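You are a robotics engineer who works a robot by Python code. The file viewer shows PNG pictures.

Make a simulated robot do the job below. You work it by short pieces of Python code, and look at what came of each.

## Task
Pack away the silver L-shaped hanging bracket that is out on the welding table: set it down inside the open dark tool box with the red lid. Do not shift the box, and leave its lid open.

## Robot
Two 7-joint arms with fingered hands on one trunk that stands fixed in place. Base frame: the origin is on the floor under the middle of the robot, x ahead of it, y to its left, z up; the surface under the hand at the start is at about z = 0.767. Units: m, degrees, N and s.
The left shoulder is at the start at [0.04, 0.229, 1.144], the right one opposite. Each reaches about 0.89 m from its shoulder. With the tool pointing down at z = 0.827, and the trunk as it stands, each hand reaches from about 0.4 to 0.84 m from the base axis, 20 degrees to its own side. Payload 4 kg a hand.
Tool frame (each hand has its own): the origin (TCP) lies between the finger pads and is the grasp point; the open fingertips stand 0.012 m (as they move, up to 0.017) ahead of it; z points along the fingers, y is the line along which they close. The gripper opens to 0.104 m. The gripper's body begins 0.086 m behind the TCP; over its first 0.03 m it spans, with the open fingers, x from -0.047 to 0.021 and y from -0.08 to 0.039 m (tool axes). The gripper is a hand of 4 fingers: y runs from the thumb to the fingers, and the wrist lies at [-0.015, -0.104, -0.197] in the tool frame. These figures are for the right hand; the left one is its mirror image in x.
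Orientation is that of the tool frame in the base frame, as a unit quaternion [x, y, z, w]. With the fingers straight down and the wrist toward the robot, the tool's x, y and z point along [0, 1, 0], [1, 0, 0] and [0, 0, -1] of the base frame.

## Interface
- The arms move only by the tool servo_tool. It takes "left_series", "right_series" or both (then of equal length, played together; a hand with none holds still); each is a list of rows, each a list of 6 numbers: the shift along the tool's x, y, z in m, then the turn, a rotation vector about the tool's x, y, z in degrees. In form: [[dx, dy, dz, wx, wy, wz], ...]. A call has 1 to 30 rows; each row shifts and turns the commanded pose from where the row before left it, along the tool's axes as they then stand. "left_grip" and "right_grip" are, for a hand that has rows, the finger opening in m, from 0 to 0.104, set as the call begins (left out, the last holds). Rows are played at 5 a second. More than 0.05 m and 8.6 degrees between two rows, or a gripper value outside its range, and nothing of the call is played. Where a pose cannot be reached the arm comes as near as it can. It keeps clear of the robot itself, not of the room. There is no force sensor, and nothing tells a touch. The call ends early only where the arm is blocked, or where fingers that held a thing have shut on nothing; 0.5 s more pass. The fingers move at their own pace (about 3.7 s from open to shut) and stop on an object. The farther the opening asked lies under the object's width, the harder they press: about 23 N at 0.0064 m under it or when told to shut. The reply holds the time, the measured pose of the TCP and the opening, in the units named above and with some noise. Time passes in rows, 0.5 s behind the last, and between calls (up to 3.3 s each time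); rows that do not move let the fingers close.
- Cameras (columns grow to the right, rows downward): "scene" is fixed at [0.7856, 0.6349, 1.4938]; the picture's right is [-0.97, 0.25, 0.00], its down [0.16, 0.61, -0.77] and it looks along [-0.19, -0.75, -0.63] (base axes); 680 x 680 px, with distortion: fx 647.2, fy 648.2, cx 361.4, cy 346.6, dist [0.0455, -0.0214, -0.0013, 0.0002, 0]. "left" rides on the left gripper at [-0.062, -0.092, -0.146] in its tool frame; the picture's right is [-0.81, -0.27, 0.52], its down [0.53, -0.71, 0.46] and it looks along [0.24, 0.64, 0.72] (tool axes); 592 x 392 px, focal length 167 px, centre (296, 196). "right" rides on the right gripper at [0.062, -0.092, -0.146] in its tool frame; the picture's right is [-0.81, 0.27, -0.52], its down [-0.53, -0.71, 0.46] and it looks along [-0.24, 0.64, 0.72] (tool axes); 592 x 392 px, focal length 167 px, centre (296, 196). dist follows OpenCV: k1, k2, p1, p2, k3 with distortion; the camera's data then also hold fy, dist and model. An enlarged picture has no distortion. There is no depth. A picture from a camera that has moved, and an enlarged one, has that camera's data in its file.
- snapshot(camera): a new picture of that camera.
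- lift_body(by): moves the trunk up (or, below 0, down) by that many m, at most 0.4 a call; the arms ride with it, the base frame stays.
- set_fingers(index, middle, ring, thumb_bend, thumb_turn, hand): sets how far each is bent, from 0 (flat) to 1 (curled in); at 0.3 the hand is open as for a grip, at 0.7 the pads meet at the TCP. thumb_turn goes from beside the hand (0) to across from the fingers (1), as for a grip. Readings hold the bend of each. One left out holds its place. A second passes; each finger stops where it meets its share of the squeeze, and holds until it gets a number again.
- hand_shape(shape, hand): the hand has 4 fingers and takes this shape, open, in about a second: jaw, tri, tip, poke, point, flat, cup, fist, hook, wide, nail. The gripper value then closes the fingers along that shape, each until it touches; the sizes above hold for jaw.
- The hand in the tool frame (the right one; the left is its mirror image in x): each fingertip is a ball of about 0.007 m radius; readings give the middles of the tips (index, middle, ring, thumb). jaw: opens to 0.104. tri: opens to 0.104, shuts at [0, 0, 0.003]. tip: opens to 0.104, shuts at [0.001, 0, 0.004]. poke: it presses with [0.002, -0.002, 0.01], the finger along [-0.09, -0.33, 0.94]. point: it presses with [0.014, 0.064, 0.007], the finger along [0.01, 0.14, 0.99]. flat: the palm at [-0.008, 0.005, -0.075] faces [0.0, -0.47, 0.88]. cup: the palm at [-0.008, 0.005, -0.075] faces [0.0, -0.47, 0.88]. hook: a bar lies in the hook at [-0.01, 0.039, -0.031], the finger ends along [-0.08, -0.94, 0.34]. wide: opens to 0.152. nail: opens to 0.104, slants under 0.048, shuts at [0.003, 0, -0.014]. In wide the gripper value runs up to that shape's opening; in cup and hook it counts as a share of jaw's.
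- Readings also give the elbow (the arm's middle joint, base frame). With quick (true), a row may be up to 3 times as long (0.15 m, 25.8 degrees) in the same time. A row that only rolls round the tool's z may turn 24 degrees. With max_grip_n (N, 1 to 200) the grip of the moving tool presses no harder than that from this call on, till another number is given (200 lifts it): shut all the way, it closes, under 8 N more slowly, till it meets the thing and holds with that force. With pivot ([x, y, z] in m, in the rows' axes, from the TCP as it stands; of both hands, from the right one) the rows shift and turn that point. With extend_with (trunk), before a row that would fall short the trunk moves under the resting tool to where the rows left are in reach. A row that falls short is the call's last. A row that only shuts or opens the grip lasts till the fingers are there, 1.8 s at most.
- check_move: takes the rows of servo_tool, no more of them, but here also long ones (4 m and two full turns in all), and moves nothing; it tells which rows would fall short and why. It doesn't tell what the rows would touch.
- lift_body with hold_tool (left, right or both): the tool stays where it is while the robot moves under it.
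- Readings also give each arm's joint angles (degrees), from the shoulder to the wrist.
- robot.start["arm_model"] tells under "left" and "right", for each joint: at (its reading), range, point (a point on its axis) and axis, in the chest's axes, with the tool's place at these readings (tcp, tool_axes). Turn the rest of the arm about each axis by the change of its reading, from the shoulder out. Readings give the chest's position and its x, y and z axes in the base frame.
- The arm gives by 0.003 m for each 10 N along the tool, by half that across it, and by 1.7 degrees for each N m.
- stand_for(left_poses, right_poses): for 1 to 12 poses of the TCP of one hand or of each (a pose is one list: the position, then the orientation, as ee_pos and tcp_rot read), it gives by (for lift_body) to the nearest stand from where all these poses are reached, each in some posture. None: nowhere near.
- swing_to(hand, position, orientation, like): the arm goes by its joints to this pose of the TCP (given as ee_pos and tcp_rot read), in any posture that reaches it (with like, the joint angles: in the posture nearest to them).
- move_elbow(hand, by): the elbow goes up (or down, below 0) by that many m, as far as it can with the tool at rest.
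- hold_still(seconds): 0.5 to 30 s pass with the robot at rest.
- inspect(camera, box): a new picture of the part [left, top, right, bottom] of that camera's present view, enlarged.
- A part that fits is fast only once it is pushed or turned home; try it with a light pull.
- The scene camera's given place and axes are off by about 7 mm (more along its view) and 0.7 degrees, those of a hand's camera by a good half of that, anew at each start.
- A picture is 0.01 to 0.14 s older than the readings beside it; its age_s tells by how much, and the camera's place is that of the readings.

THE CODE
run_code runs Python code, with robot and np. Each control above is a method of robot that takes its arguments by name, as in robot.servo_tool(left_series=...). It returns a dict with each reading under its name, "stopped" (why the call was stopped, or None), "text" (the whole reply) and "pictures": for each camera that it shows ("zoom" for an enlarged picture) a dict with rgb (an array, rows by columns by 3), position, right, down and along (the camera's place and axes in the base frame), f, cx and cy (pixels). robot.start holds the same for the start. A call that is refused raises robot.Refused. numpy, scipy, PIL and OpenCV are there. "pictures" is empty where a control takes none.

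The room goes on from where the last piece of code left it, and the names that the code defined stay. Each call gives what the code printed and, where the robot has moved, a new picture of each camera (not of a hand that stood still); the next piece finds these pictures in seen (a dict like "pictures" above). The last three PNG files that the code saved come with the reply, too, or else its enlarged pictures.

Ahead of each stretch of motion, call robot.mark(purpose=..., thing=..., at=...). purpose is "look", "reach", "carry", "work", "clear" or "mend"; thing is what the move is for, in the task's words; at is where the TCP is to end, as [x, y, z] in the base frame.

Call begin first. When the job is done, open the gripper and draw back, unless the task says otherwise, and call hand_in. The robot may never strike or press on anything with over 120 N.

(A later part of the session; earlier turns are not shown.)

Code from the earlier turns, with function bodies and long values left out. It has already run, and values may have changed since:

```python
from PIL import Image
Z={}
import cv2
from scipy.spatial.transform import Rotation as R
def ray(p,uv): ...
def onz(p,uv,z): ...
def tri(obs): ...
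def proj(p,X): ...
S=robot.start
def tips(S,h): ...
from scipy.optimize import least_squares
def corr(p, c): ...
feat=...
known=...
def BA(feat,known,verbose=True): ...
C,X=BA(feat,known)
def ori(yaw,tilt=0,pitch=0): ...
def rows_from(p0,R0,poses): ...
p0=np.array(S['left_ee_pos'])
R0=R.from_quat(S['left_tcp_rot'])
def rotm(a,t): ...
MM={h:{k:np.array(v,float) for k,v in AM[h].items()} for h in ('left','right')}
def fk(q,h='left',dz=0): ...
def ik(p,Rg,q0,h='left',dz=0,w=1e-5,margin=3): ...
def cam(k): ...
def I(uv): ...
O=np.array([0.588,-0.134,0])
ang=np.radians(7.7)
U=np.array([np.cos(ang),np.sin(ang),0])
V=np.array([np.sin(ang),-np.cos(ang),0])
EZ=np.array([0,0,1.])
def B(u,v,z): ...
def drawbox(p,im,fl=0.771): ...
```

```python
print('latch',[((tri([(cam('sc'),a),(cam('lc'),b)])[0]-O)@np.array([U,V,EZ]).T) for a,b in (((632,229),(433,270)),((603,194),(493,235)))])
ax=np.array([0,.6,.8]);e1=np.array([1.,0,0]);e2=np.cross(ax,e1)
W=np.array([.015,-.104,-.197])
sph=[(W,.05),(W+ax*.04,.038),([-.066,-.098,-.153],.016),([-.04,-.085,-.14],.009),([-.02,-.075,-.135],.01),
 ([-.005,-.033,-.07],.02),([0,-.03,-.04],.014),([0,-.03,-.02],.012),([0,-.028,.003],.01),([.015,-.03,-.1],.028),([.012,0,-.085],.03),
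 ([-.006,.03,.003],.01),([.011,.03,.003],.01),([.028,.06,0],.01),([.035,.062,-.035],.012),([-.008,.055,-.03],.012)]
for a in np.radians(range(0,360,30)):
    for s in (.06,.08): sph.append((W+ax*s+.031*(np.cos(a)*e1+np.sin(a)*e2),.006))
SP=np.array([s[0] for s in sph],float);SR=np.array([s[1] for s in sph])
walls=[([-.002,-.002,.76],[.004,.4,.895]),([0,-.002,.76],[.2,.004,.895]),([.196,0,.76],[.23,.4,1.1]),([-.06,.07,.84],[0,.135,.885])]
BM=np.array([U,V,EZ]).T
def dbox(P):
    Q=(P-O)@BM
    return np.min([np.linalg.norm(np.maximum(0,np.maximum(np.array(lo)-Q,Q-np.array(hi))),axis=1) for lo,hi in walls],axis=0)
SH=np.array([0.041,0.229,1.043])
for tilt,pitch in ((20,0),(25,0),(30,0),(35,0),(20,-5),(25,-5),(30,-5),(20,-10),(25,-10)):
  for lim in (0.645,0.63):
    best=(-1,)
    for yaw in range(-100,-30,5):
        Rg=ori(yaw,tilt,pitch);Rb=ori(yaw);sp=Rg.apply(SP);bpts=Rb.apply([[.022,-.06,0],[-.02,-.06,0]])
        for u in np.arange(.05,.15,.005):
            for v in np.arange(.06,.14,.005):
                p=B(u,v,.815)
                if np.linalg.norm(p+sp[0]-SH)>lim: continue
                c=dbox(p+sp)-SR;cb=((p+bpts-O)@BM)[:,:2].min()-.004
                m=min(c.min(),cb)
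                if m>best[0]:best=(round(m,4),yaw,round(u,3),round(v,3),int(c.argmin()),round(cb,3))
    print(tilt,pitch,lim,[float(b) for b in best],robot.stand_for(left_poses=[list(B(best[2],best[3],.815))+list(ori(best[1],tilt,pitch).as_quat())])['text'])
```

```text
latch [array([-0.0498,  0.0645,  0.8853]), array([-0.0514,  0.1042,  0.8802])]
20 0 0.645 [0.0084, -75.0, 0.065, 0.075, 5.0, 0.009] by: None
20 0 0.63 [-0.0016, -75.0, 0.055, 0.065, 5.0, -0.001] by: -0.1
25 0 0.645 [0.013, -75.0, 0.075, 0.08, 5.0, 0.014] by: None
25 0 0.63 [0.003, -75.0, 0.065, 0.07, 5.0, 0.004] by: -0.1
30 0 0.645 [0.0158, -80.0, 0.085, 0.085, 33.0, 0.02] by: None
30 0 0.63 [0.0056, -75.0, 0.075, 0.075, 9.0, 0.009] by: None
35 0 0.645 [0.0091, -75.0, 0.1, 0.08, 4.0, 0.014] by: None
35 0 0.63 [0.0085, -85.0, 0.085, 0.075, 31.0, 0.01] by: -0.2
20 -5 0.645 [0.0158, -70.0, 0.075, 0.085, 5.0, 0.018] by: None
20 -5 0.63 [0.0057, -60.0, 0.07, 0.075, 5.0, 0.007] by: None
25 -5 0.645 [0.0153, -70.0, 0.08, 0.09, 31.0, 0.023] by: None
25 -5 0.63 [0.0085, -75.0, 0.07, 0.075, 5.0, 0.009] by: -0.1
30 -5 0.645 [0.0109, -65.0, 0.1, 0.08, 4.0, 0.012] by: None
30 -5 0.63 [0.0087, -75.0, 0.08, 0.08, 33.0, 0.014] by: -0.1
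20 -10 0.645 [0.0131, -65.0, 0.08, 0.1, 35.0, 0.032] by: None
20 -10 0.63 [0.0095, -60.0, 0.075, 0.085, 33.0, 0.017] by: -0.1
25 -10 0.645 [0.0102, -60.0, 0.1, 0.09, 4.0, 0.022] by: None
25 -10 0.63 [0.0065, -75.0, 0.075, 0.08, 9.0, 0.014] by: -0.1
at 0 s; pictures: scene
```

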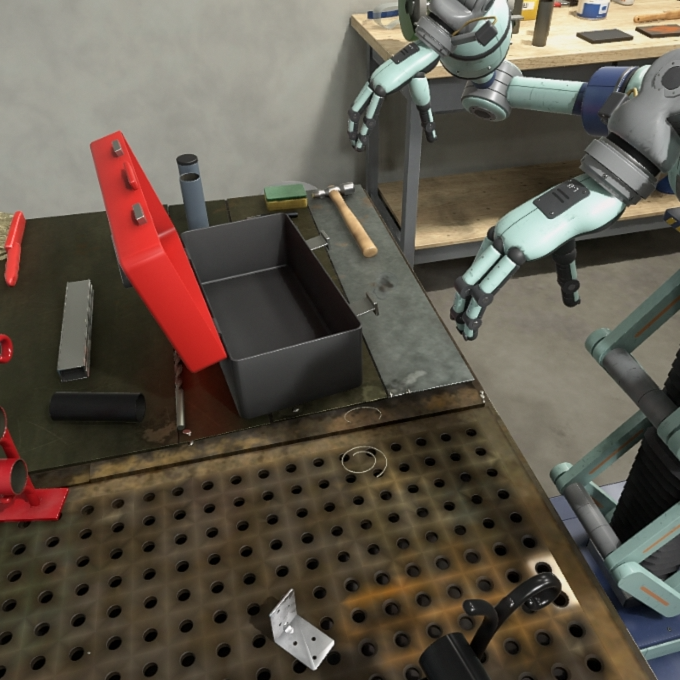

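```python
for (u,v,z) in ((.08,.085,.815),(.085,.09,.815),(.09,.095,.815),(.095,.10,.815),(.10,.11,.815),(.085,.09,.97),(.09,.095,.97)):
    Rg=ori(-73,27,-3);p=B(u,v,z)
    t=robot.check_move(left_series=rows_from(p0,R0,[(p,Rg)]))['text'].split('\n')[0]
    print(u,v,z,np.linalg.norm(p+Rg.apply(W)-SH).round(3),t[t.find('degrees;'):][:90])
    for dz in (-0.08,-0.12):
        q,e=ik(p,Rg,np.array([80,-10,-70,40,70,-50,-20.]),dz=dz,margin=2);print('    ',dz,q.round(0),round(e,4),fk(q,dz=dz)[2][3])
Rg=ori(-49,27,-3)
for z in (0.81,0.90):
  for j3 in (-10,-30,-50,-70,-90):
    q,e=ik(np.array([0.777,0.231,z]),Rg,np.array([70,15,j3,50,-j3,-60,-45.]),dz=-0.1)
    P=fk(q,dz=-0.1)[2];print(z,q.round(0),round(e,4),'elbow',P[3],'wrist',P[5])
```

```text
0.08 0.085 0.815 0.64 degrees; another posture of the arm reaches the last pose; with extend_with the robot look
     -0.08 [ 78. -14. -78.  40.  62. -44. -27.] 0.0 [0.3611 0.1144 1.0001]
     -0.12 [ 81. -14. -76.  42.  63. -48. -26.] 0.0 [0.3658 0.1184 0.98  ]
0.085 0.09 0.815 0.647 degrees; another posture of the arm reaches the last pose; with extend_with the robot look
     -0.08 [ 78. -17. -77.  34.  64. -43. -30.] 0.0 [0.3563 0.1    1.0037]
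     -0.12 [ 82. -16. -76.  37.  65. -47. -29.] 0.0 [0.3613 0.105  0.9832]
0.09 0.095 0.815 0.654 degrees; the last pose is in reach with the trunk moved by -0.05 m; with extend_with the r
     -0.08 [ 79. -20. -75.  28.  66. -42. -35.] 0.0 [0.3492 0.0819 1.0089]
     -0.12 [ 82. -19. -74.  31.  67. -46. -33.] 0.0 [0.3551 0.0889 0.9875]
0.095 0.1 0.815 0.661 degrees; the last pose is in reach with the trunk moved by -0.1 m; with extend_with the ro
     -0.08 [ 82. -21. -90.  25.  82. -37. -36.] 0.0039 [0.3489 0.077  1.0223]
     -0.12 [ 87. -21. -90.  25.  85. -41. -35.] 0.0018 [0.3511 0.077  1.0049]
0.1 0.11 0.815 0.671 degrees; no clear posture reaches the last pose from here; with extend_with the robot look
     -0.08 [ 82. -21. -90.  25.  81. -36. -35.] 0.0123 [0.3487 0.077  1.0206]
     -0.12 [ 86. -21. -90.  26.  84. -39. -35.] 0.01 [0.351  0.077  1.0033]
0.085 0.09 0.97 0.653 degrees; another posture of the arm reaches the last pose; with extend_with the robot look
     -0.08 [ 93. -18. -70.  33.  70. -56. -32.] 0.0 [0.3585 0.0944 1.0876]
     -0.12 [ 98. -21. -69.  26.  75. -57. -36.] 0.0 [0.3484 0.0797 1.0756]
0.09 0.095 0.97 0.66 degrees; another posture of the arm reaches the last pose; with extend_with the robot look
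     -0.08 [ 96. -21. -78.  26.  81. -52. -36.] 0.0 [0.3496 0.0777 1.1003]
     -0.12 [103. -21. -90.  24.  98. -51. -37.] 0.0038 [0.344  0.077  1.0911]
0.81 [ 58.   9.  -9.  57.  27. -69. -56.] 0.0 elbow [0.3459 0.2767 0.8869] wrist [0.6463 0.2692 0.9875]
0.81 [ 61.  17. -26.  57.  40. -64. -47.] 0.0 elbow [0.3447 0.3165 0.9026] wrist [0.6463 0.2692 0.9875]
0.81 [ 66.  24. -44.  57.  52. -57. -40.] 0.0 elbow [0.345  0.3482 0.9291] wrist [0.6463 0.2692 0.9875]
0.81 [ 73.  28. -63.  57.  64. -50. -35.] 0.0 elbow [0.3467 0.3693 0.9626] wrist [0.6463 0.2692 0.9875]
0.81 [ 81.  31. -83.  57.  77. -42. -31.] 0.0 elbow [0.3495 0.3793 1.0004] wrist [0.6463 0.2692 0.9875]
0.9 [ 66.   9.  -8.  58.  26. -78. -54.] 0.0 elbow [0.365  0.276  0.9317] wrist [0.6463 0.2692 1.0775]
0.9 [ 69.  17. -26.  58.  41. -72. -46.] 0.0 elbow [0.3615 0.3163 0.9468] wrist [0.6463 0.2692 1.0775]
0.9 [ 74.  24. -43.  58.  54. -66. -39.] 0.0 elbow [0.3579 0.3484 0.9728] wrist [0.6463 0.2692 1.0775]
0.9 [ 81.  29. -62.  58.  67. -58. -34.] 0.0 elbow [0.3545 0.3701 1.0061] wrist [0.6463 0.2692 1.0775]
0.9 [ 89.  31. -81.  58.  80. -50. -31.] 0.0 elbow [0.3517 0.3808 1.0437] wrist [0.6463 0.2692 1.0775]
at 0 s; pictures: scene
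```

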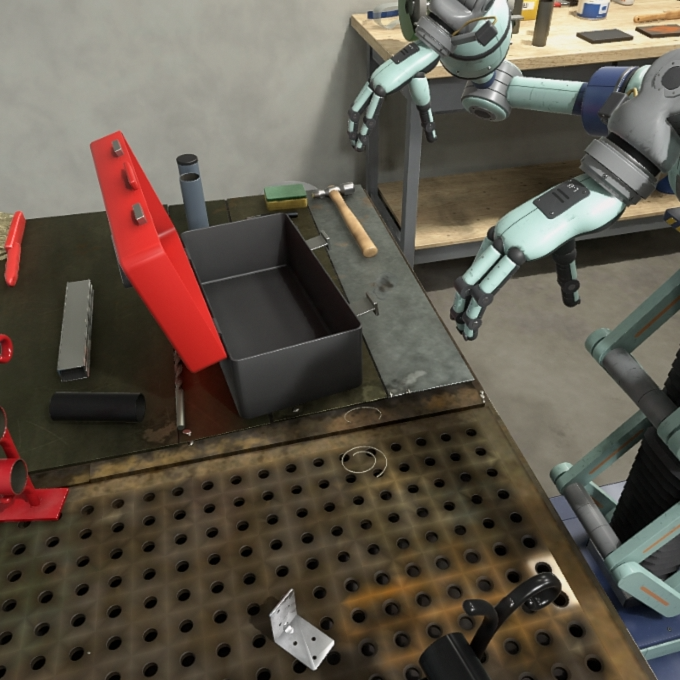

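```python
Rg=ori(-49,27,-2)
q0=MM['left']['at']
def dstand(P):
    lo=np.array([.545,.365,.76]);hi=np.array([.72,.53,1.032])
    return np.linalg.norm(np.maximum(0,np.maximum(lo-P,P-hi)),axis=-1)
for tgt in ([0.765,0.22,0.98],):
  q1,e=ik(np.array(tgt),Rg,np.array([72,20,-35,58,47,-68,-42.]));print(q1,e)
  a=fk(q0)[0];b=fk(q1)[0]
  for s in np.linspace(0,1,11):
    p,Rm,P=fk(q0+(q1-q0)*s);d=(b-a)/np.linalg.norm(b-a);t=np.clip((p-a)@d,0,np.linalg.norm(b-a))
    fa=np.array([P[5]+(P[4]-P[5])*k for k in np.linspace(0,1,8)])
    print(round(s,1),p,'dev',np.linalg.norm(p-a-t*d).round(3),'wrist',P[5],'hand clr',(dstand(p+SP@Rm.T)-SR).min().round(3),'arm',(dstand(fa).min()-.06).round(3))
# the present wrist family
for tilt in (27,35,45):
  for j3 in (-70,-110):
    q,e=ik(np.array([0.777,0.231,0.81]),ori(-49,tilt,-2),np.array([80,30,j3,57,-103,42,-165.]),dz=-0.08);print(tilt,q.round(0),round(e,4),fk(q,dz=-.08)[2][3])
```

```text
[ 67.7578  21.2749 -35.7584  62.5567  45.725  -69.4604 -38.2224] 5.033599926241779e-07
0.0 [0.4938 0.1582 1.1271] dev 0.0 wrist [0.3867 0.1728 1.323 ] hand clr 0.193 arm 0.236
0.1 [0.4777 0.0673 1.142 ] dev 0.094 wrist [0.4134 0.1752 1.3271] hand clr 0.272 arm 0.219
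0.2 [ 0.4625 -0.0034  1.2011] dev 0.181 wrist [0.4406 0.1794 1.328 ] hand clr 0.315 arm 0.201
0.3 [ 0.4699 -0.0356  1.2908] dev 0.255 wrist [0.468  0.1855 1.3251] hand clr 0.302 arm 0.182
0.4 [ 0.5134 -0.0203  1.3818] dev 0.312 wrist [0.4956 0.1932 1.3177] hand clr 0.287 arm 0.162
0.5 [0.5917 0.0365 1.4389] dev 0.349 wrist [0.523  0.2023 1.3054] hand clr 0.269 arm 0.141
0.6 [0.6873 0.1157 1.4352] dev 0.366 wrist [0.5496 0.2126 1.2878] hand clr 0.248 arm 0.119
0.7 [0.773  0.1909 1.3634] dev 0.341 wrist [0.575  0.2234 1.2645] hand clr 0.207 arm 0.097
0.8 [0.822  0.2384 1.2402] dev 0.258 wrist [0.5983 0.2345 1.2353] hand clr 0.155 arm 0.076
0.9 [0.8187 0.2465 1.0996] dev 0.134 wrist [0.6189 0.2452 1.2002] hand clr 0.132 arm 0.055
1.0 [0.765 0.22  0.98 ] dev 0.0 wrist [0.6359 0.2551 1.1593] hand clr 0.112 arm 0.035
27 [ 106.   22. -144.   66.  -99.    9. -169.] 0.0232 [0.3603 0.3433 1.1299]
27 [ 106.   22. -144.   66.  -99.    9. -169.] 0.0232 [0.3603 0.3433 1.1299]
35 [ 106.   21. -144.   64. -103.   10. -169.] 0.0044 [0.3627 0.3375 1.1282]
35 [ 106.   21. -144.   64. -103.   10. -169.] 0.0044 [0.3627 0.3375 1.1282]
45 [  92.   31. -113.   69. -137.   29. -169.] 0.0 [0.35   0.384  1.0595]
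45 [  92.   31. -113.   69. -137.   29. -169.] 0.0 [0.35   0.384  1.0595]
at 0 s; pictures: none, as the robot has not moved
```

```python
tgt=[0.765,0.22,0.98]
q1,e=ik(np.array(tgt),Rg,np.array([68,20,-33,62,-136,70,140.]));print(q1,e)
a=fk(q0)[0];b=fk(q1)[0]
for s in np.linspace(0,1,11):
    p,Rm,P=fk(q0+(q1-q0)*s);d=(b-a)/np.linalg.norm(b-a);t=np.clip((p-a)@d,0,np.linalg.norm(b-a))
    fa=np.array([P[5]+(P[4]-P[5])*k for k in np.linspace(0,1,8)])
    print(round(s,1),p,'dev',np.linalg.norm(p-a-t*d).round(3),'wrist',P[5],'hand clr',(dstand(p+SP@Rm.T)-SR).min().round(3),'arm',(dstand(fa).min()-.06).round(3))
print('table edge',onz(corr(S['pictures']['scene'],C[0]),(560,520),.765),onz(corr(S['pictures']['scene'],C[0]),(650,670),.765))
```

```text
[  66.962    20.201   -33.1968   62.5858 -136.1234   70.4917  140.7248] 8.294945869214451e-08
0.0 [0.4938 0.1582 1.1271] dev 0.0 wrist [0.3867 0.1728 1.323 ] hand clr 0.193 arm 0.236
0.1 [0.5336 0.1306 1.1448] dev 0.047 wrist [0.413  0.1749 1.3279] hand clr 0.202 arm 0.219
0.2 [0.5773 0.1151 1.1651] dev 0.09 wrist [0.4398 0.1789 1.3296] hand clr 0.2 arm 0.201
0.3 [0.622  0.1141 1.1823] dev 0.125 wrist [0.467  0.1849 1.3273] hand clr 0.202 arm 0.181
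0.4 [0.6643 0.1266 1.1906] dev 0.147 wrist [0.4945 0.1927 1.3204] hand clr 0.211 arm 0.161
0.5 [0.701  0.1489 1.1854] dev 0.155 wrist [0.5219 0.202  1.3085] hand clr 0.2 arm 0.14
0.6 [0.7297 0.175  1.1649] dev 0.147 wrist [0.5487 0.2123 1.2909] hand clr 0.194 arm 0.118
0.7 [0.7493 0.1987 1.1302] dev 0.125 wrist [0.5743 0.2234 1.2674] hand clr 0.174 arm 0.096
0.8 [0.7602 0.2151 1.0848] dev 0.09 wrist [0.598  0.2346 1.2376] hand clr 0.136 arm 0.075
0.9 [0.7645 0.2221 1.0334] dev 0.047 wrist [0.6188 0.2454 1.2015] hand clr 0.112 arm 0.054
1.0 [0.765 0.22  0.98 ] dev 0.0 wrist [0.6358 0.255  1.1592] hand clr 0.112 arm 0.035
table edge [0.3983 0.18   0.765 ] [0.3983 0.3806 0.765 ]
at 0 s; pictures: none, as the robot has not moved
```

```python
robot.mark(purpose='reach',thing='silver L-shaped hanging bracket',at=[0.777,0.231,0.81])
r=robot.swing_to(hand='left',position=tgt,orientation=[float(a) for a in Rg.as_quat()],like=[float(a) for a in q1]);print(r['text'])
if r['stopped'] is None and r['left_elbow'][1]<0.37:
    r=robot.lift_body(by=-0.08);print(r['text'])
```

```text
t: 6.9
left_ee_pos: [0.7647, 0.2191, 0.9809]
left_tcp_rot: [0.912, 0.335, 0.225, -0.069]
left_finger_gap: 0.1035
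left_shape: jaw
left_bend: [0.3, 0.3, 0.3, 0.3, 0.97]
left_fingertips: [[-0.0055, 0.0582, 0.0031], [0.011, 0.0587, 0.0039], [0.0282, 0.0594, -0.0004], [-0.0003, -0.0593, 0.0023]]
left_joint angles: [65.7, 21.8, -32.9, 68.1, -136.5, 72.6, 142.8]
left_elbow: [0.3484, 0.3397, 1.0332]
right_ee_pos: [0.4859, -0.3165, 1.1002]
right_tcp_rot: [0.707, 0.708, -0.002, 0.0]
right_finger_gap: 0.104
right_shape: jaw
right_bend: [0.3, 0.3, 0.3, 0.3, 0.97]
right_fingertips: [[0.0063, 0.0574, 0.0031], [-0.011, 0.0589, 0.0032], [-0.0284, 0.0596, -0.0003], [-0.0002, -0.0593, 0.0015]]
right_joint angles: [66.8, 59.9, -29.1, 121.4, -111.1, 106.3, -136.8]
right_elbow: [0.2225, -0.5188, 1.0946]
trunk travel left (down, up): [-0.349, 0.158]
chest position: [0.0164, 0.0001, 1.1423]
chest axes: [[0.9999, -0.0001, -0.0137], [0.0001, 1.0, 0.0], [0.0137, 0.0, 0.9999]]
t: 8.4
left_ee_pos: [0.7648, 0.2195, 0.903]
left_tcp_rot: [0.912, 0.336, 0.226, -0.068]
left_finger_gap: 0.1035
left_shape: jaw
left_bend: [0.3, 0.3, 0.3, 0.3, 0.97]
left_fingertips: [[-0.0055, 0.0582, 0.0031], [0.011, 0.0587, 0.0039], [0.0282, 0.0594, -0.0004], [-0.0003, -0.0593, 0.0023]]
left_joint angles: [66.1, 22.0, -33.3, 67.6, -136.1, 72.4, 142.8]
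left_elbow: [0.3477, 0.339, 0.9541]
right_ee_pos: [0.486, -0.3164, 1.0234]
right_tcp_rot: [0.707, 0.708, -0.002, 0.0]
right_finger_gap: 0.104
right_shape: jaw
right_bend: [0.3, 0.3, 0.3, 0.3, 0.97]
right_fingertips: [[0.0063, 0.0574, 0.0031], [-0.011, 0.0589, 0.0032], [-0.0284, 0.0596, -0.0003], [-0.0002, -0.0593, 0.0015]]
right_joint angles: [67.1, 59.7, -29.2, 121.1, -111.1, 106.5, -136.9]
right_elbow: [0.2228, -0.5202, 1.0162]
trunk travel left (down, up): [-0.269, 0.238]
chest position: [0.0132, -0.0001, 1.0641]
chest axes: [[0.9999, 0.0, -0.0131], [0.0, 1.0, -0.0001], [0.0131, 0.0001, 0.9999]]
at 8 s; pictures: scene, right, left
```

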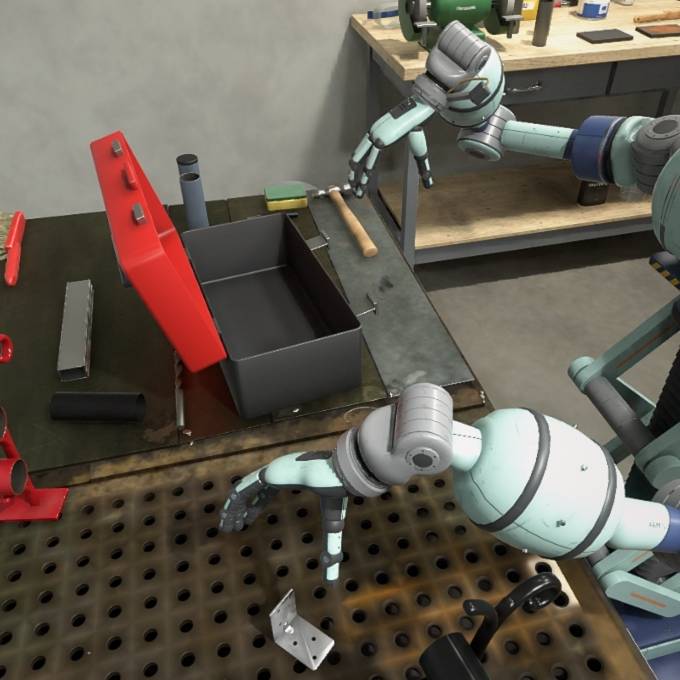

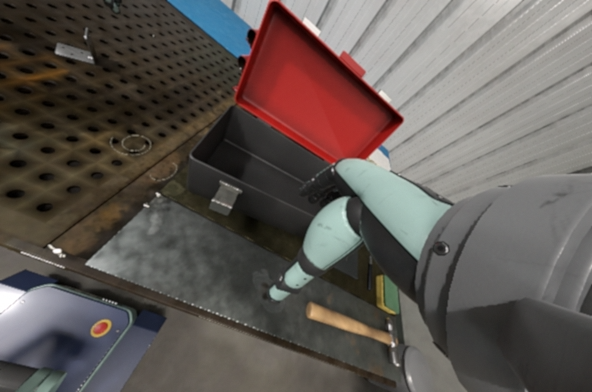

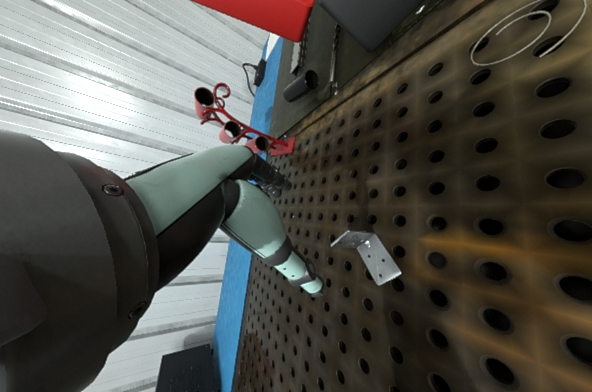

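```python
S1=r
Z['l2']=robot.inspect(camera='left',box=[295,212,425,298])['pictures']['zoom']
Z['s2']=robot.inspect(camera='scene',box=[190,470,400,680])['pictures']['zoom']
for k in ('l2','s2'):
    im=Z[k]['rgb'].copy();p=cam(k)
    for n in ('topA','topB','corA','corB','endA','endB','h1','h2','h3'):
        uv=proj(p,X[n]);cv2.circle(im,I(uv),2,(255,0,0),-1)
        if k=='l2':print(n,uv)
    for t in tips(r,'left'): cv2.circle(im,I(proj(p,t)),int(.007*p['f']/((t-p['position'])@p['along'])),(255,0,0),1)
    Image.fromarray(im).save(k+'.png')
def pose(r):return np.array(r['left_ee_pos']),R.from_quat(r['left_tcp_rot'])
Rp=ori(-75,27,-2)
for u,v in ((.085,.09),(.09,.095),(.095,.10)):
    print(robot.check_move(left_series=rows_from(*pose(r),[([.777,.231,.812],Rg),([.76,.2,.92],Rg),([.70,-.03,.97],ori(-68,27,-2)),(B(u,v,.97),Rp),(B(u,v,.817),Rp)]))['text'])
```

```text
topA [234.6884  97.2974]
topB [154.829  167.7621]
corA [354.1093 109.161 ]
corB [272.2467 175.175 ]
endA [472.1855 288.9015]
endB [366.2742 346.05  ]
h1 [390.3714 230.8035]
h2 [327.5011 211.6491]
h3 [377.4828 299.7548]
every row is in reach
left fingertips at the last pose, as now bent (base frame): [[0.695, -0.269, 0.814], [0.71, -0.266, 0.821], [0.723, -0.263, 0.832], [0.671, -0.154, 0.813]]
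every row is in reach
left fingertips at the last pose, as now bent (base frame): [[0.7, -0.273, 0.814], [0.716, -0.27, 0.821], [0.729, -0.268, 0.832], [0.677, -0.159, 0.813]]
left hand would fall short: row 4, 5 (row 4: joint 2 at its end (1 is at the shoulder); short by 0.008 m and 0.0 degrees; the last pose is in reach with the trunk moved by -0.05 m; with extend_with the robot looks for a place from which the rows are in reach)
left fingertips at the last pose, as now bent (base frame): [[0.706, -0.278, 0.814], [0.721, -0.275, 0.821], [0.734, -0.272, 0.832], [0.682, -0.163, 0.813]]
at 8 s; pictures: scene, l2.png, s2.png
```

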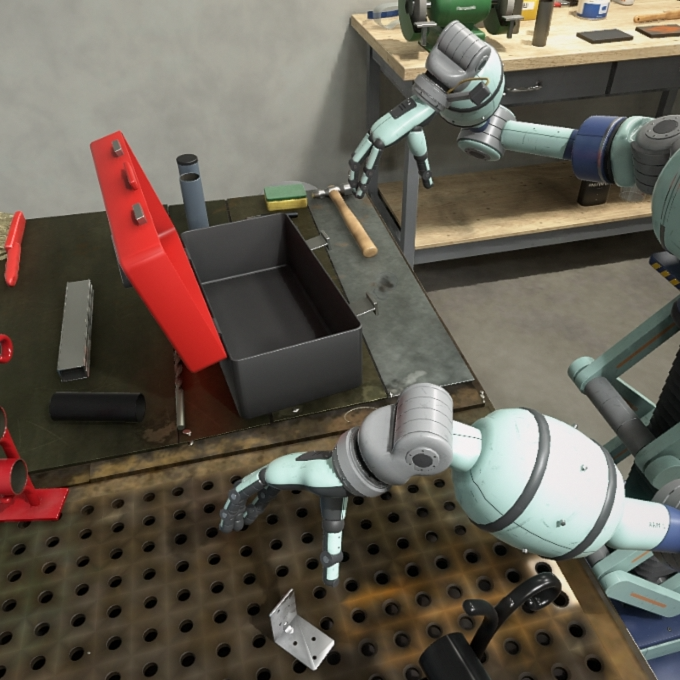

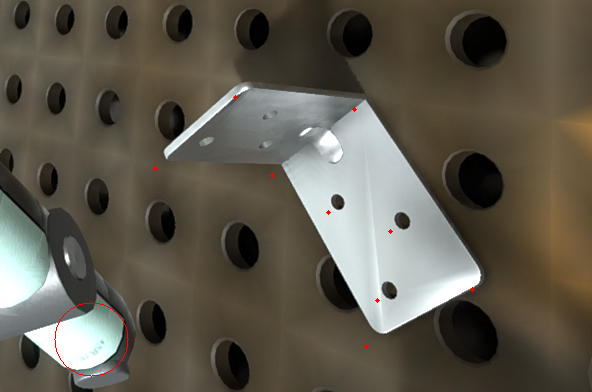

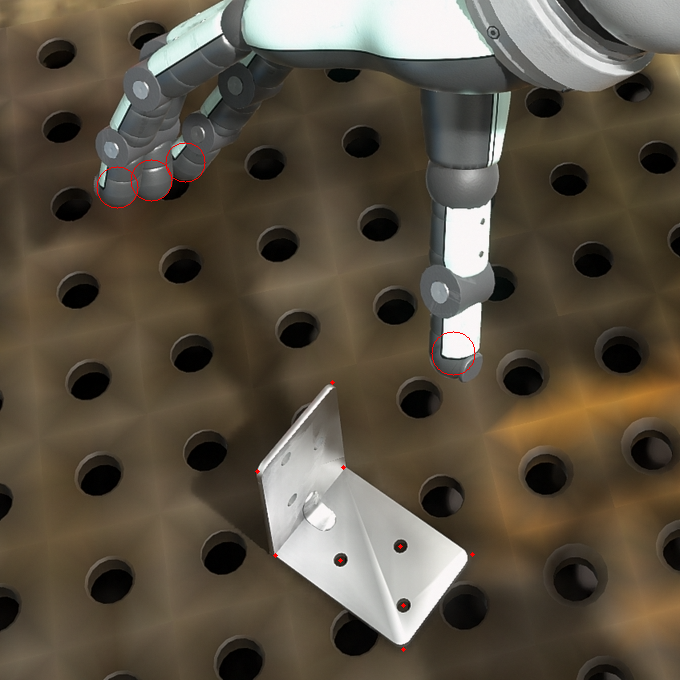

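```python
for n,uv in dict(topA=(243,82),topB=(162,156),corA=(365,100),corB=(283,163),endA=(486,279),endB=(379,337),h1=(402,220),h2=(337.5,202),h3=(389.5,290),t1=(473,179),t2=(476,39)).items(): feat[n]['l2']=uv
feat['t3'].pop('r',None)
t1=tips(S1,'left')
known+= [('s2',(118,187),t1[2]),('s2',(153,181),t1[1]),('s2',(186,163),t1[0]),('s2',(455,356),t1[3])]
C,X=BA(feat,known)
```

```text
cost 40.564383323298955 max 26.73633387161627
[[-0.005  -0.0106  0.0087  0.0003  0.0027  0.0052]
 [-0.0024  0.0013  0.0041 -0.0003  0.0103  0.0001]
 [ 0.0012 -0.0013  0.0021 -0.0007  0.0014  0.0073]]
topA [0.7627 0.217  0.8197]
topB [0.7928 0.2427 0.8193]
corA [0.7626 0.2174 0.7613]
corB [0.792  0.2436 0.7619]
endA [0.7246 0.2615 0.7617]
endB [0.7548 0.2875 0.7615]
h1 [0.7484 0.252  0.7621]
h2 [0.7699 0.2514 0.7622]
h3 [0.7515 0.273  0.7621]
t1 [0.7299 0.2362 0.7593]
t2 [0.7296 0.1961 0.7596]
t3 [0.8101 0.1873 0.7416]
rimNL [ 0.5885 -0.1368  0.8923]
rimFL [ 0.7867 -0.1106  0.8907]
rimFR [ 0.8415 -0.5109  0.8879]
at 8 s; pictures: none, as the robot has not moved
```

```python
feat.pop('t3');C,X=BA(feat,known)
def path(p0,R0,P,Rs): return rows_from(p0,R0,list(zip(P,Rs)))
def ease(n): s=np.arange(1,n+1)/n; return s*s*(3-2*s)
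def slerp(Ra,Rb,s): return Ra*R.from_rotvec((Ra.inv()*Rb).as_rotvec()*s)
wdir=np.array([.755,.656,0])
G=(X['topA']+X['topB'])/2-0.003*wdir+[0,0,-0.0115];print('G',G)
robot.mark(purpose='reach',thing='silver L-shaped hanging bracket',at=[float(a) for a in G])
r=robot.hand_shape(shape='tri',hand='left')
p,Rc=pose(r);s=ease(9)
P=[np.r_[p[:2]+(G-p)[:2]*min(1,a*1.4),p[2]+(G[2]-p[2])*a] for a in s]
r=robot.servo_tool(left_series=path(p,Rc,P,[slerp(Rc,Rg,a) for a in s]),left_grip=0.03);print(r['text'])
Z['l3']=robot.inspect(camera='left',box=[245,170,395,270])['pictures']['zoom']
Z['s3']=robot.inspect(camera='scene',box=[225,550,355,680])['pictures']['zoom']
Z['r3']=robot.inspect(camera='right',box=[40,5,130,70])['pictures']['zoom']
```

```text
cost 13.625219780813683 max 2.0849173787562476
[[-0.0043 -0.0109  0.0084  0.      0.0019  0.0057]
 [-0.0024  0.0012  0.0041 -0.0007  0.0104  0.0003]
 [ 0.0012 -0.0013  0.0022 -0.0007  0.0014  0.0072]]
topA [0.7628 0.217  0.8195]
topB [0.7929 0.2427 0.8191]
corA [0.7627 0.2174 0.7611]
corB [0.7921 0.2436 0.7616]
endA [0.7246 0.2615 0.7615]
endB [0.7549 0.2875 0.7613]
h1 [0.7485 0.252  0.7618]
h2 [0.77   0.2514 0.7619]
h3 [0.7516 0.273  0.7619]
t1 [0.7299 0.2362 0.7591]
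t2 [0.7297 0.1961 0.7593]
rimNL [ 0.5886 -0.1369  0.8921]
rimFL [ 0.7869 -0.1107  0.8906]
rimFR [ 0.8419 -0.5113  0.8876]
G [0.7756 0.2279 0.8078]
t: 11.6
left_ee_pos: [0.7732, 0.2281, 0.8073]
left_tcp_rot: [0.914, 0.335, 0.221, -0.065]
left_finger_gap: 0.0287
left_shape: tri
left_bend: [0.58, 0.59, 0.95, 0.59, 1.0]
left_fingertips: [[-0.0091, 0.0217, 0.0042], [0.0097, 0.0223, 0.0044], [0.0257, -0.0062, -0.0555], [-0.0005, -0.0231, 0.0031]]
left_joint angles: [59.2, 21.2, -33.9, 62.2, -136.6, 61.8, 138.8]
left_elbow: [0.3354, 0.3362, 0.9182]
right_ee_pos: [0.4878, -0.3161, 1.0207]
right_tcp_rot: [0.707, 0.708, -0.002, 0.0]
right_finger_gap: 0.104
right_shape: jaw
right_bend: [0.3, 0.3, 0.3, 0.3, 0.97]
right_fingertips: [[0.0063, 0.0574, 0.0031], [-0.011, 0.0589, 0.0032], [-0.0284, 0.0596, -0.0003], [-0.0002, -0.0593, 0.0015]]
right_joint angles: [66.9, 59.7, -29.2, 121.3, -111.2, 106.3, -136.8]
right_elbow: [0.2207, -0.5192, 1.0122]
left joints allow a turn about the tool's z of: [30.0, -20.0]
trunk travel left (down, up): [-0.269, 0.238]
chest position: [0.0142, -0.0006, 1.0642]
chest axes: [[0.9999, 0.0, -0.0137], [0.0, 1.0, 0.0001], [0.0137, -0.0001, 0.9999]]
at 12 s; pictures: scene, left, 137_zoom.png, 138_zoom.png, 139_zoom.png
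```

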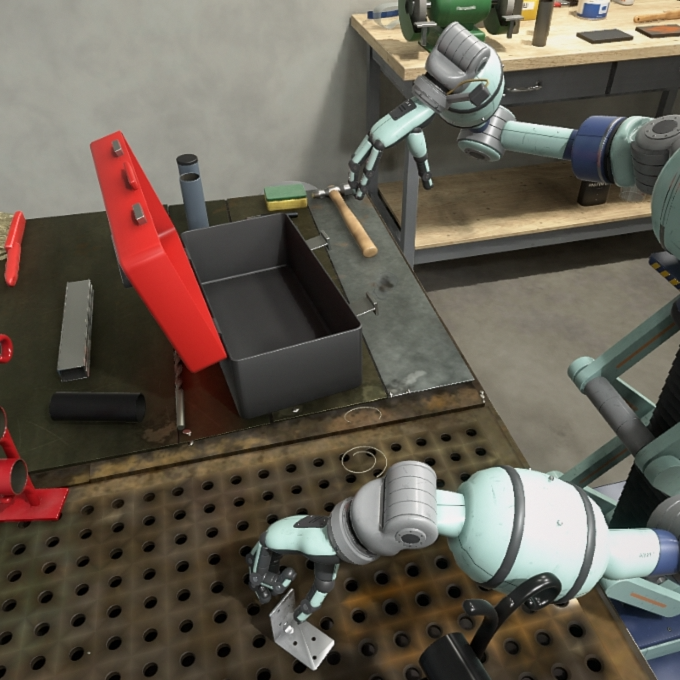

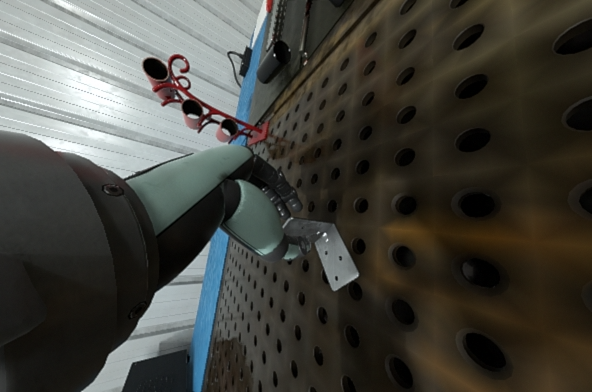

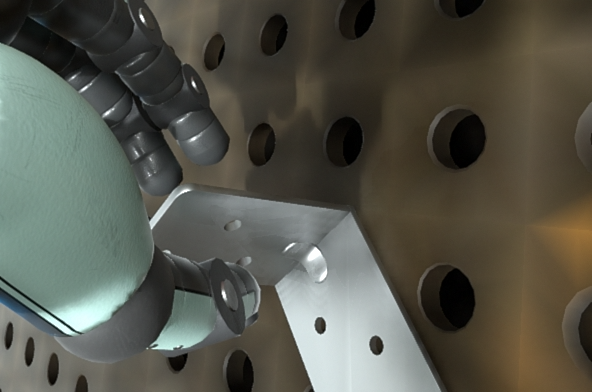

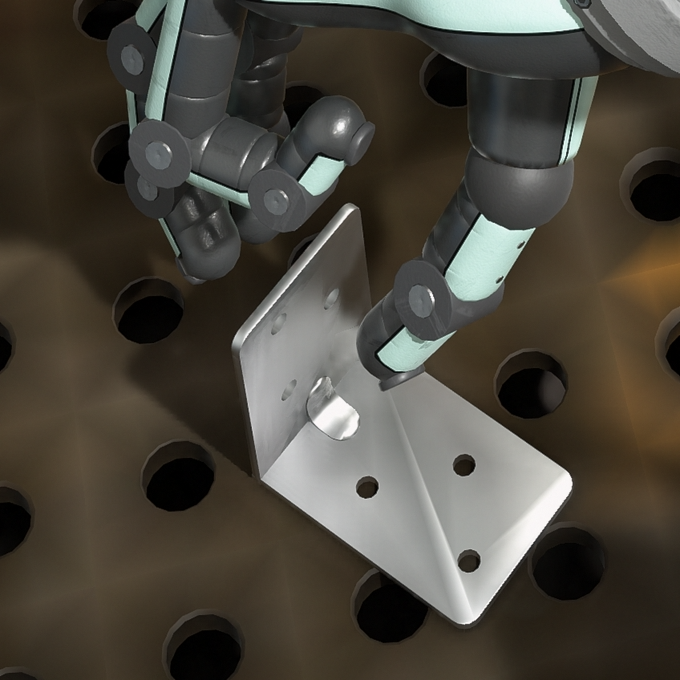

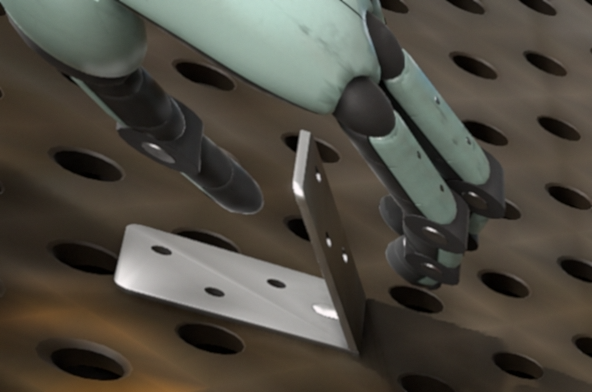

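```python
r=robot.servo_tool(left_series=[[0,0,0,0,0,0]],left_grip=0.0);print(r['text'])
S2=r
Z['l4']=robot.inspect(camera='left',box=[240,185,405,295])['pictures']['zoom']
Z['s4']=robot.inspect(camera='scene',box=[225,550,355,680])['pictures']['zoom']
Z['r4']=robot.inspect(camera='right',box=[40,5,130,70])['pictures']['zoom']
```

```text
t: 13.1
left_ee_pos: [0.7734, 0.2282, 0.8075]
left_tcp_rot: [0.913, 0.336, 0.222, -0.065]
left_finger_gap: 0.0001
left_shape: tri
left_bend: [0.7, 0.7, 0.96, 0.7, 1.0]
left_fingertips: [[-0.0094, 0.0058, 0.0043], [0.0088, 0.0064, 0.004], [0.0247, -0.0072, -0.0567], [0.0006, -0.0072, 0.0024]]
left_joint angles: [59.2, 21.2, -33.9, 62.2, -136.6, 61.8, 138.8]
left_elbow: [0.3354, 0.3362, 0.9182]
right_ee_pos: [0.4879, -0.316, 1.0206]
right_tcp_rot: [0.707, 0.708, -0.002, 0.0]
right_finger_gap: 0.104
right_shape: jaw
right_bend: [0.3, 0.3, 0.3, 0.3, 0.97]
right_fingertips: [[0.0063, 0.0574, 0.0031], [-0.011, 0.0589, 0.0032], [-0.0284, 0.0596, -0.0003], [-0.0002, -0.0593, 0.0015]]
right_joint angles: [66.9, 59.7, -29.2, 121.3, -111.2, 106.3, -136.8]
right_elbow: [0.2207, -0.5192, 1.0122]
left joints allow a turn about the tool's z of: [30.0, -20.0]
trunk travel left (down, up): [-0.269, 0.238]
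chest position: [0.0143, -0.0005, 1.0642]
chest axes: [[0.9999, 0.0, -0.0138], [0.0, 1.0, 0.0], [0.0138, 0.0, 0.9999]]
at 13 s; pictures: scene, left, 142_zoom.png, 143_zoom.png, 144_zoom.png
```

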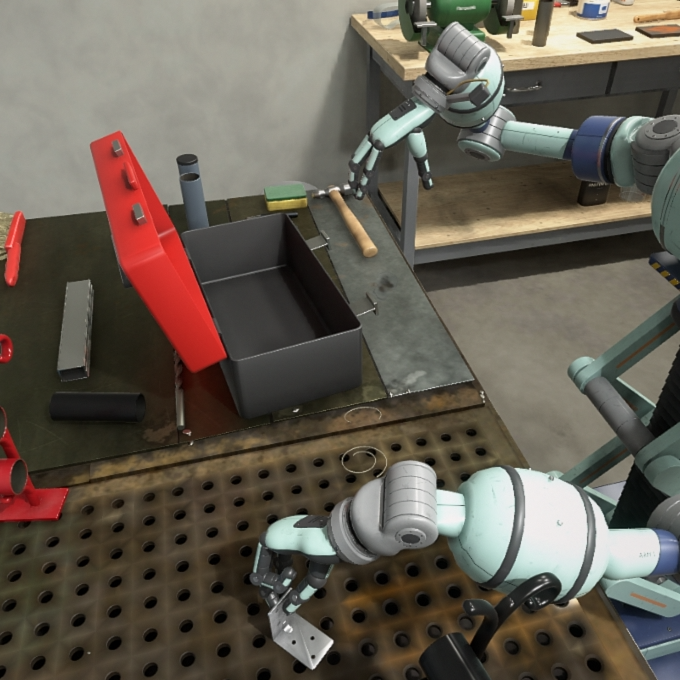

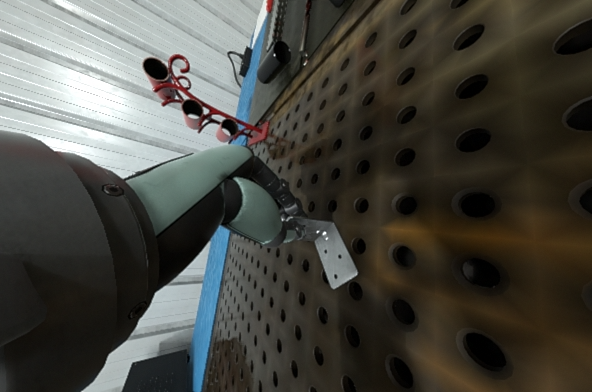

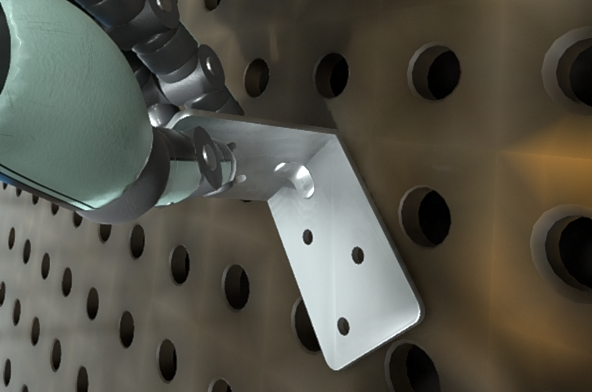

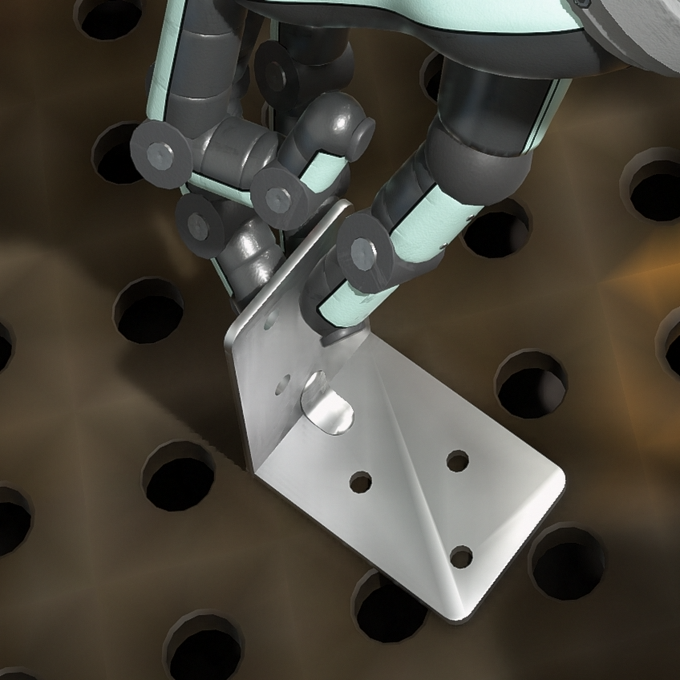

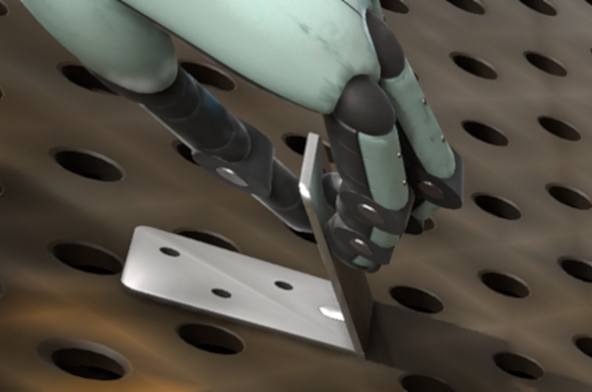

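```python
robot.mark(purpose='carry',thing='silver L-shaped hanging bracket',at=[float(a) for a in B(.085,.092,.817)])
p,Rc=pose(r);s=ease(7)
P=[p+np.array([-0.010*a*a,-0.022*a*a,0.07*a]) for a in s]
r=robot.servo_tool(left_series=path(p,Rc,P,[Rc]*len(P)));print(r['text'])
S3=r
Z['l5']=robot.inspect(camera='left',box=[240,185,405,295])['pictures']['zoom']
Z['s5']=robot.inspect(camera='scene',box=[220,510,360,650])['pictures']['zoom']
Z['r5']=robot.inspect(camera='right',box=[50,0,155,70])['pictures']['zoom']
```

```text
t: 15.0
left_ee_pos: [0.7645, 0.2044, 0.8776]
left_tcp_rot: [0.913, 0.336, 0.221, -0.065]
left_finger_gap: 0.0001
left_shape: tri
left_bend: [0.71, 0.7, 1.0, 0.71, 1.0]
left_fingertips: [[-0.0112, 0.004, 0.0033], [0.0084, 0.0057, 0.0031], [0.025, -0.0043, -0.0658], [-0.0004, -0.0058, 0.0034]]
left_joint angles: [64.0, 20.9, -34.1, 67.9, -137.3, 70.3, 144.2]
left_elbow: [0.347, 0.336, 0.9425]
right_ee_pos: [0.4879, -0.316, 1.0206]
right_tcp_rot: [0.707, 0.708, -0.002, 0.0]
right_finger_gap: 0.104
right_shape: jaw
right_bend: [0.3, 0.3, 0.3, 0.3, 0.97]
right_fingertips: [[0.0063, 0.0574, 0.0031], [-0.011, 0.0589, 0.0032], [-0.0284, 0.0596, -0.0003], [-0.0002, -0.0593, 0.0015]]
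right_joint angles: [66.9, 59.7, -29.2, 121.3, -111.2, 106.3, -136.8]
right_elbow: [0.2207, -0.5192, 1.0122]
left joints allow a turn about the tool's z of: [40.0, -20.0]
trunk travel left (down, up): [-0.269, 0.238]
chest position: [0.0143, -0.0005, 1.0642]
chest axes: [[0.9999, 0.0, -0.0138], [0.0, 1.0, 0.0], [0.0138, 0.0, 0.9999]]
at 15 s; pictures: scene, left, 147_zoom.png, 148_zoom.png, 149_zoom.png
```

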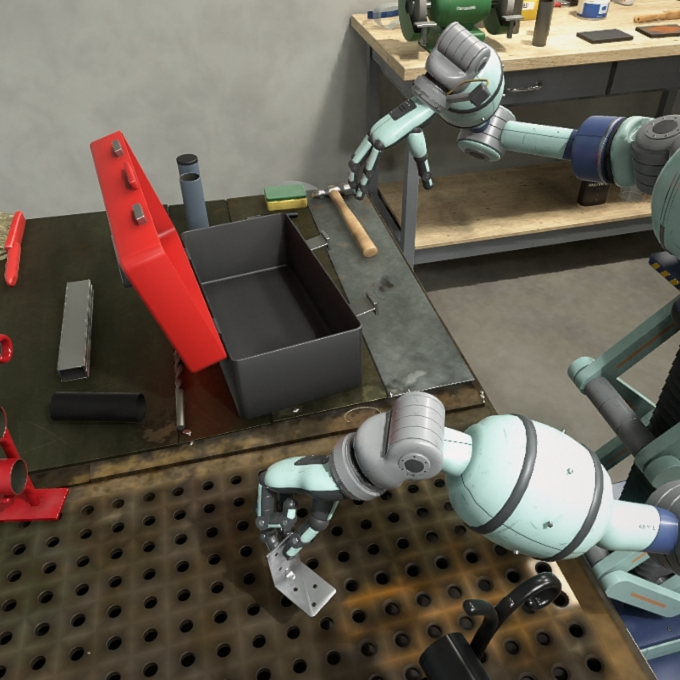

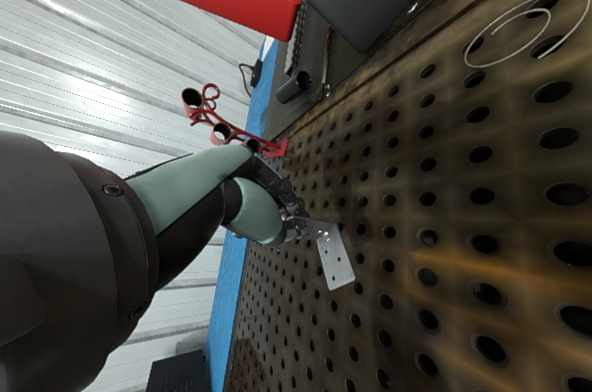

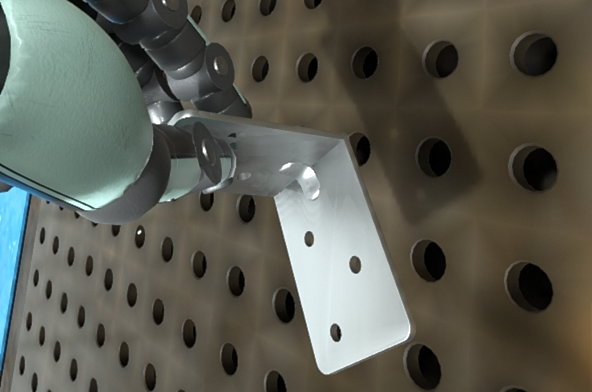

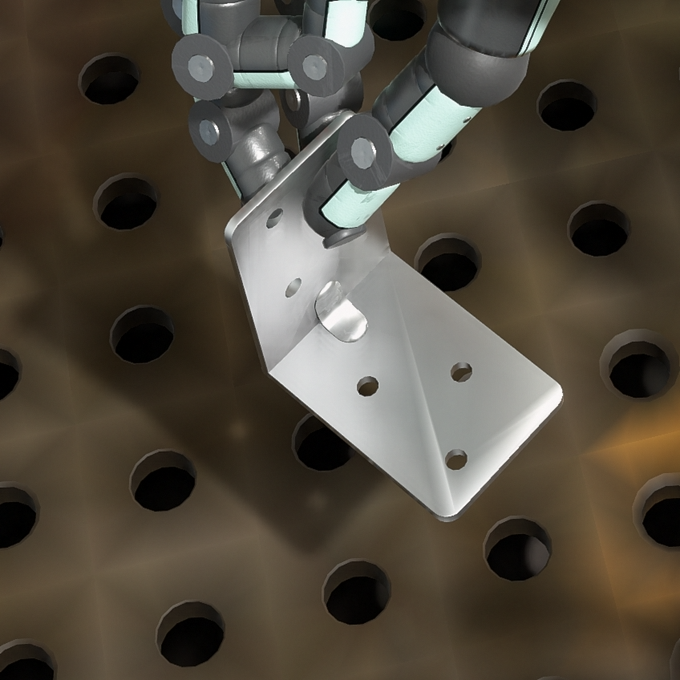

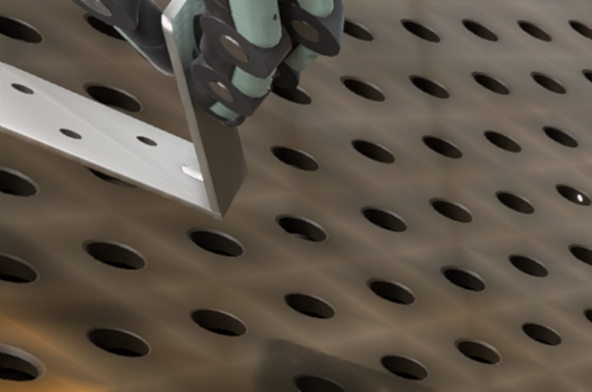

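```python
obs5={'topB':dict(s5=(226,235)),'corA':dict(l5=(346,138),s5=(392,252)),'corB':dict(l5=(273,196),s5=(271,372)),
'h1':dict(l5=(355,264.5),s5=(461,372),r5=(70.5,133.5)),'h2':dict(l5=(309,239),s5=(367.5,386),r5=(147,141)),'h3':dict(l5=(335.5,332.5),s5=(456.5,459.5),r5=(22,88.5)),
'endA':dict(l5=(415,340),s5=(567,392)),'endB':dict(l5=(322,378),s5=(446,523))}
def fitpose(obs,r):
    p,Rc=pose(r);pg,Rg0=pose(S2)
    L={n:Rg0.inv().apply(X[n]-pg) for n in ('topA','topB','corA','corB','endA','endB','h1','h2','h3')}
    def T(v):return {n:R.from_rotvec(v[3:]).apply(x)+v[:3] for n,x in L.items()}
    def res(v):
        t=T(v);o=[]
        for n,d in obs.items():
            x=p+Rc.apply(t[n])
            for k,uv in d.items():
                c=cam(k);o+=list((proj(c,x)-uv)/c['f']*((x-c['position'])@c['along'])*1000)
        return o
    s=least_squares(res,np.zeros(6));print(s.x[:3],np.degrees(s.x[3:]),'rms',np.sqrt(np.mean(s.fun**2)))
    t=T(s.x)
    for n in t:print(n,Rc.apply(t[n]))
    return t
T5=fitpose(obs5,S3)
```

```text
[ 0.0017 -0.0009 -0.0018] [-0.4408 -3.5688  7.1385] rms 0.46957961964149597
topA [-0.0109 -0.0088  0.0152]
topB [0.0219 0.0132 0.0123]
corA [-0.0156 -0.0081 -0.043 ]
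corB [ 0.0167  0.0145 -0.0449]
endA [-0.0481  0.0401 -0.0399]
endB [-0.0151  0.0624 -0.0426]
h1 [-0.0255  0.0279 -0.0414]
h2 [-0.0043  0.0248 -0.0429]
h3 [-0.02    0.0484 -0.0417]
at 15 s; pictures: none, as the robot has not moved
```

```python
p,Rc=pose(r)
Rp=ori(-73,28,-4)
E=B(.086,.094,.96)
c=[p,p+[-.02,-.07,.09],B(.095,.02,1.0),E]
s=ease(20)
P=[(1-a)**3*c[0]+3*(1-a)**2*a*c[1]+3*(1-a)*a*a*c[2]+a**3*c[3] for a in s];Rs=[slerp(Rc,Rp,a) for a in s]
BP=np.array(list(T5.values()))
clr=[min((dbox(x+q.apply(SP))-SR).min(),dbox(x+q.apply(BP)).min()-.003) for x,q in zip(P,Rs)]
print(np.round(clr,3))
rows=path(p,Rc,P,Rs);print(np.linalg.norm(np.array(rows)[:,:3],axis=1).max())
t=robot.check_move(left_series=rows)['text'];print(t)
if t.startswith('every') and min(clr)>0.015:
    r=robot.servo_tool(left_series=rows);print(r['text']);S4=r
    Z['l6']=robot.inspect(camera='left',box=[240,185,405,295])['pictures']['zoom']
    Z['s6']=robot.inspect(camera='scene',box=[220,190,400,370])['pictures']['zoom']
    Z['r6']=robot.inspect(camera='right',box=[160,65,340,185])['pictures']['zoom']
```

```text
[0.241 0.237 0.228 0.216 0.198 0.175 0.147 0.117 0.086 0.051 0.023 0.024
 0.035 0.035 0.033 0.029 0.028 0.031 0.033 0.034]
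0.04028730775501794
every row is in reach
left fingertips at the last pose, as now bent (base frame): [[0.679, -0.221, 0.952], [0.696, -0.218, 0.962], [0.675, -0.208, 1.029], [0.685, -0.209, 0.957]]
t: 20.0
left_ee_pos: [0.6858, -0.2147, 0.96]
left_tcp_rot: [0.96, 0.136, 0.245, -0.001]
left_finger_gap: 0.0001
left_shape: tri
left_bend: [0.7, 0.71, 1.0, 0.71, 1.0]
left_fingertips: [[-0.0078, 0.0045, 0.004], [0.0065, 0.0045, 0.0028], [0.025, -0.0043, -0.0658], [-0.0004, -0.0058, 0.0034]]
left_joint angles: [92.7, -13.6, -76.7, 43.5, -109.3, 52.9, 155.8]
left_elbow: [0.3697, 0.1162, 1.0877]
right_ee_pos: [0.4878, -0.3161, 1.0206]
right_tcp_rot: [0.707, 0.708, -0.002, 0.0]
right_finger_gap: 0.104
right_shape: jaw
right_bend: [0.3, 0.3, 0.3, 0.3, 0.97]
right_fingertips: [[0.0063, 0.0574, 0.0031], [-0.011, 0.0589, 0.0032], [-0.0284, 0.0596, -0.0003], [-0.0002, -0.0593, 0.0015]]
right_joint angles: [66.9, 59.8, -29.3, 121.3, -111.2, 106.2, -136.8]
right_elbow: [0.2194, -0.5179, 1.0155]
left joints allow a turn about the tool's z of: [10.0, -10.0]
trunk travel left (down, up): [-0.269, 0.238]
chest position: [0.0149, -0.0004, 1.0637]
chest axes: [[0.9999, 0.0, -0.0137], [0.0, 1.0, 0.0001], [0.0137, -0.0001, 0.9999]]
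at 20 s; pictures: scene, left, 153_zoom.png, 154_zoom.png, 155_zoom.png
```

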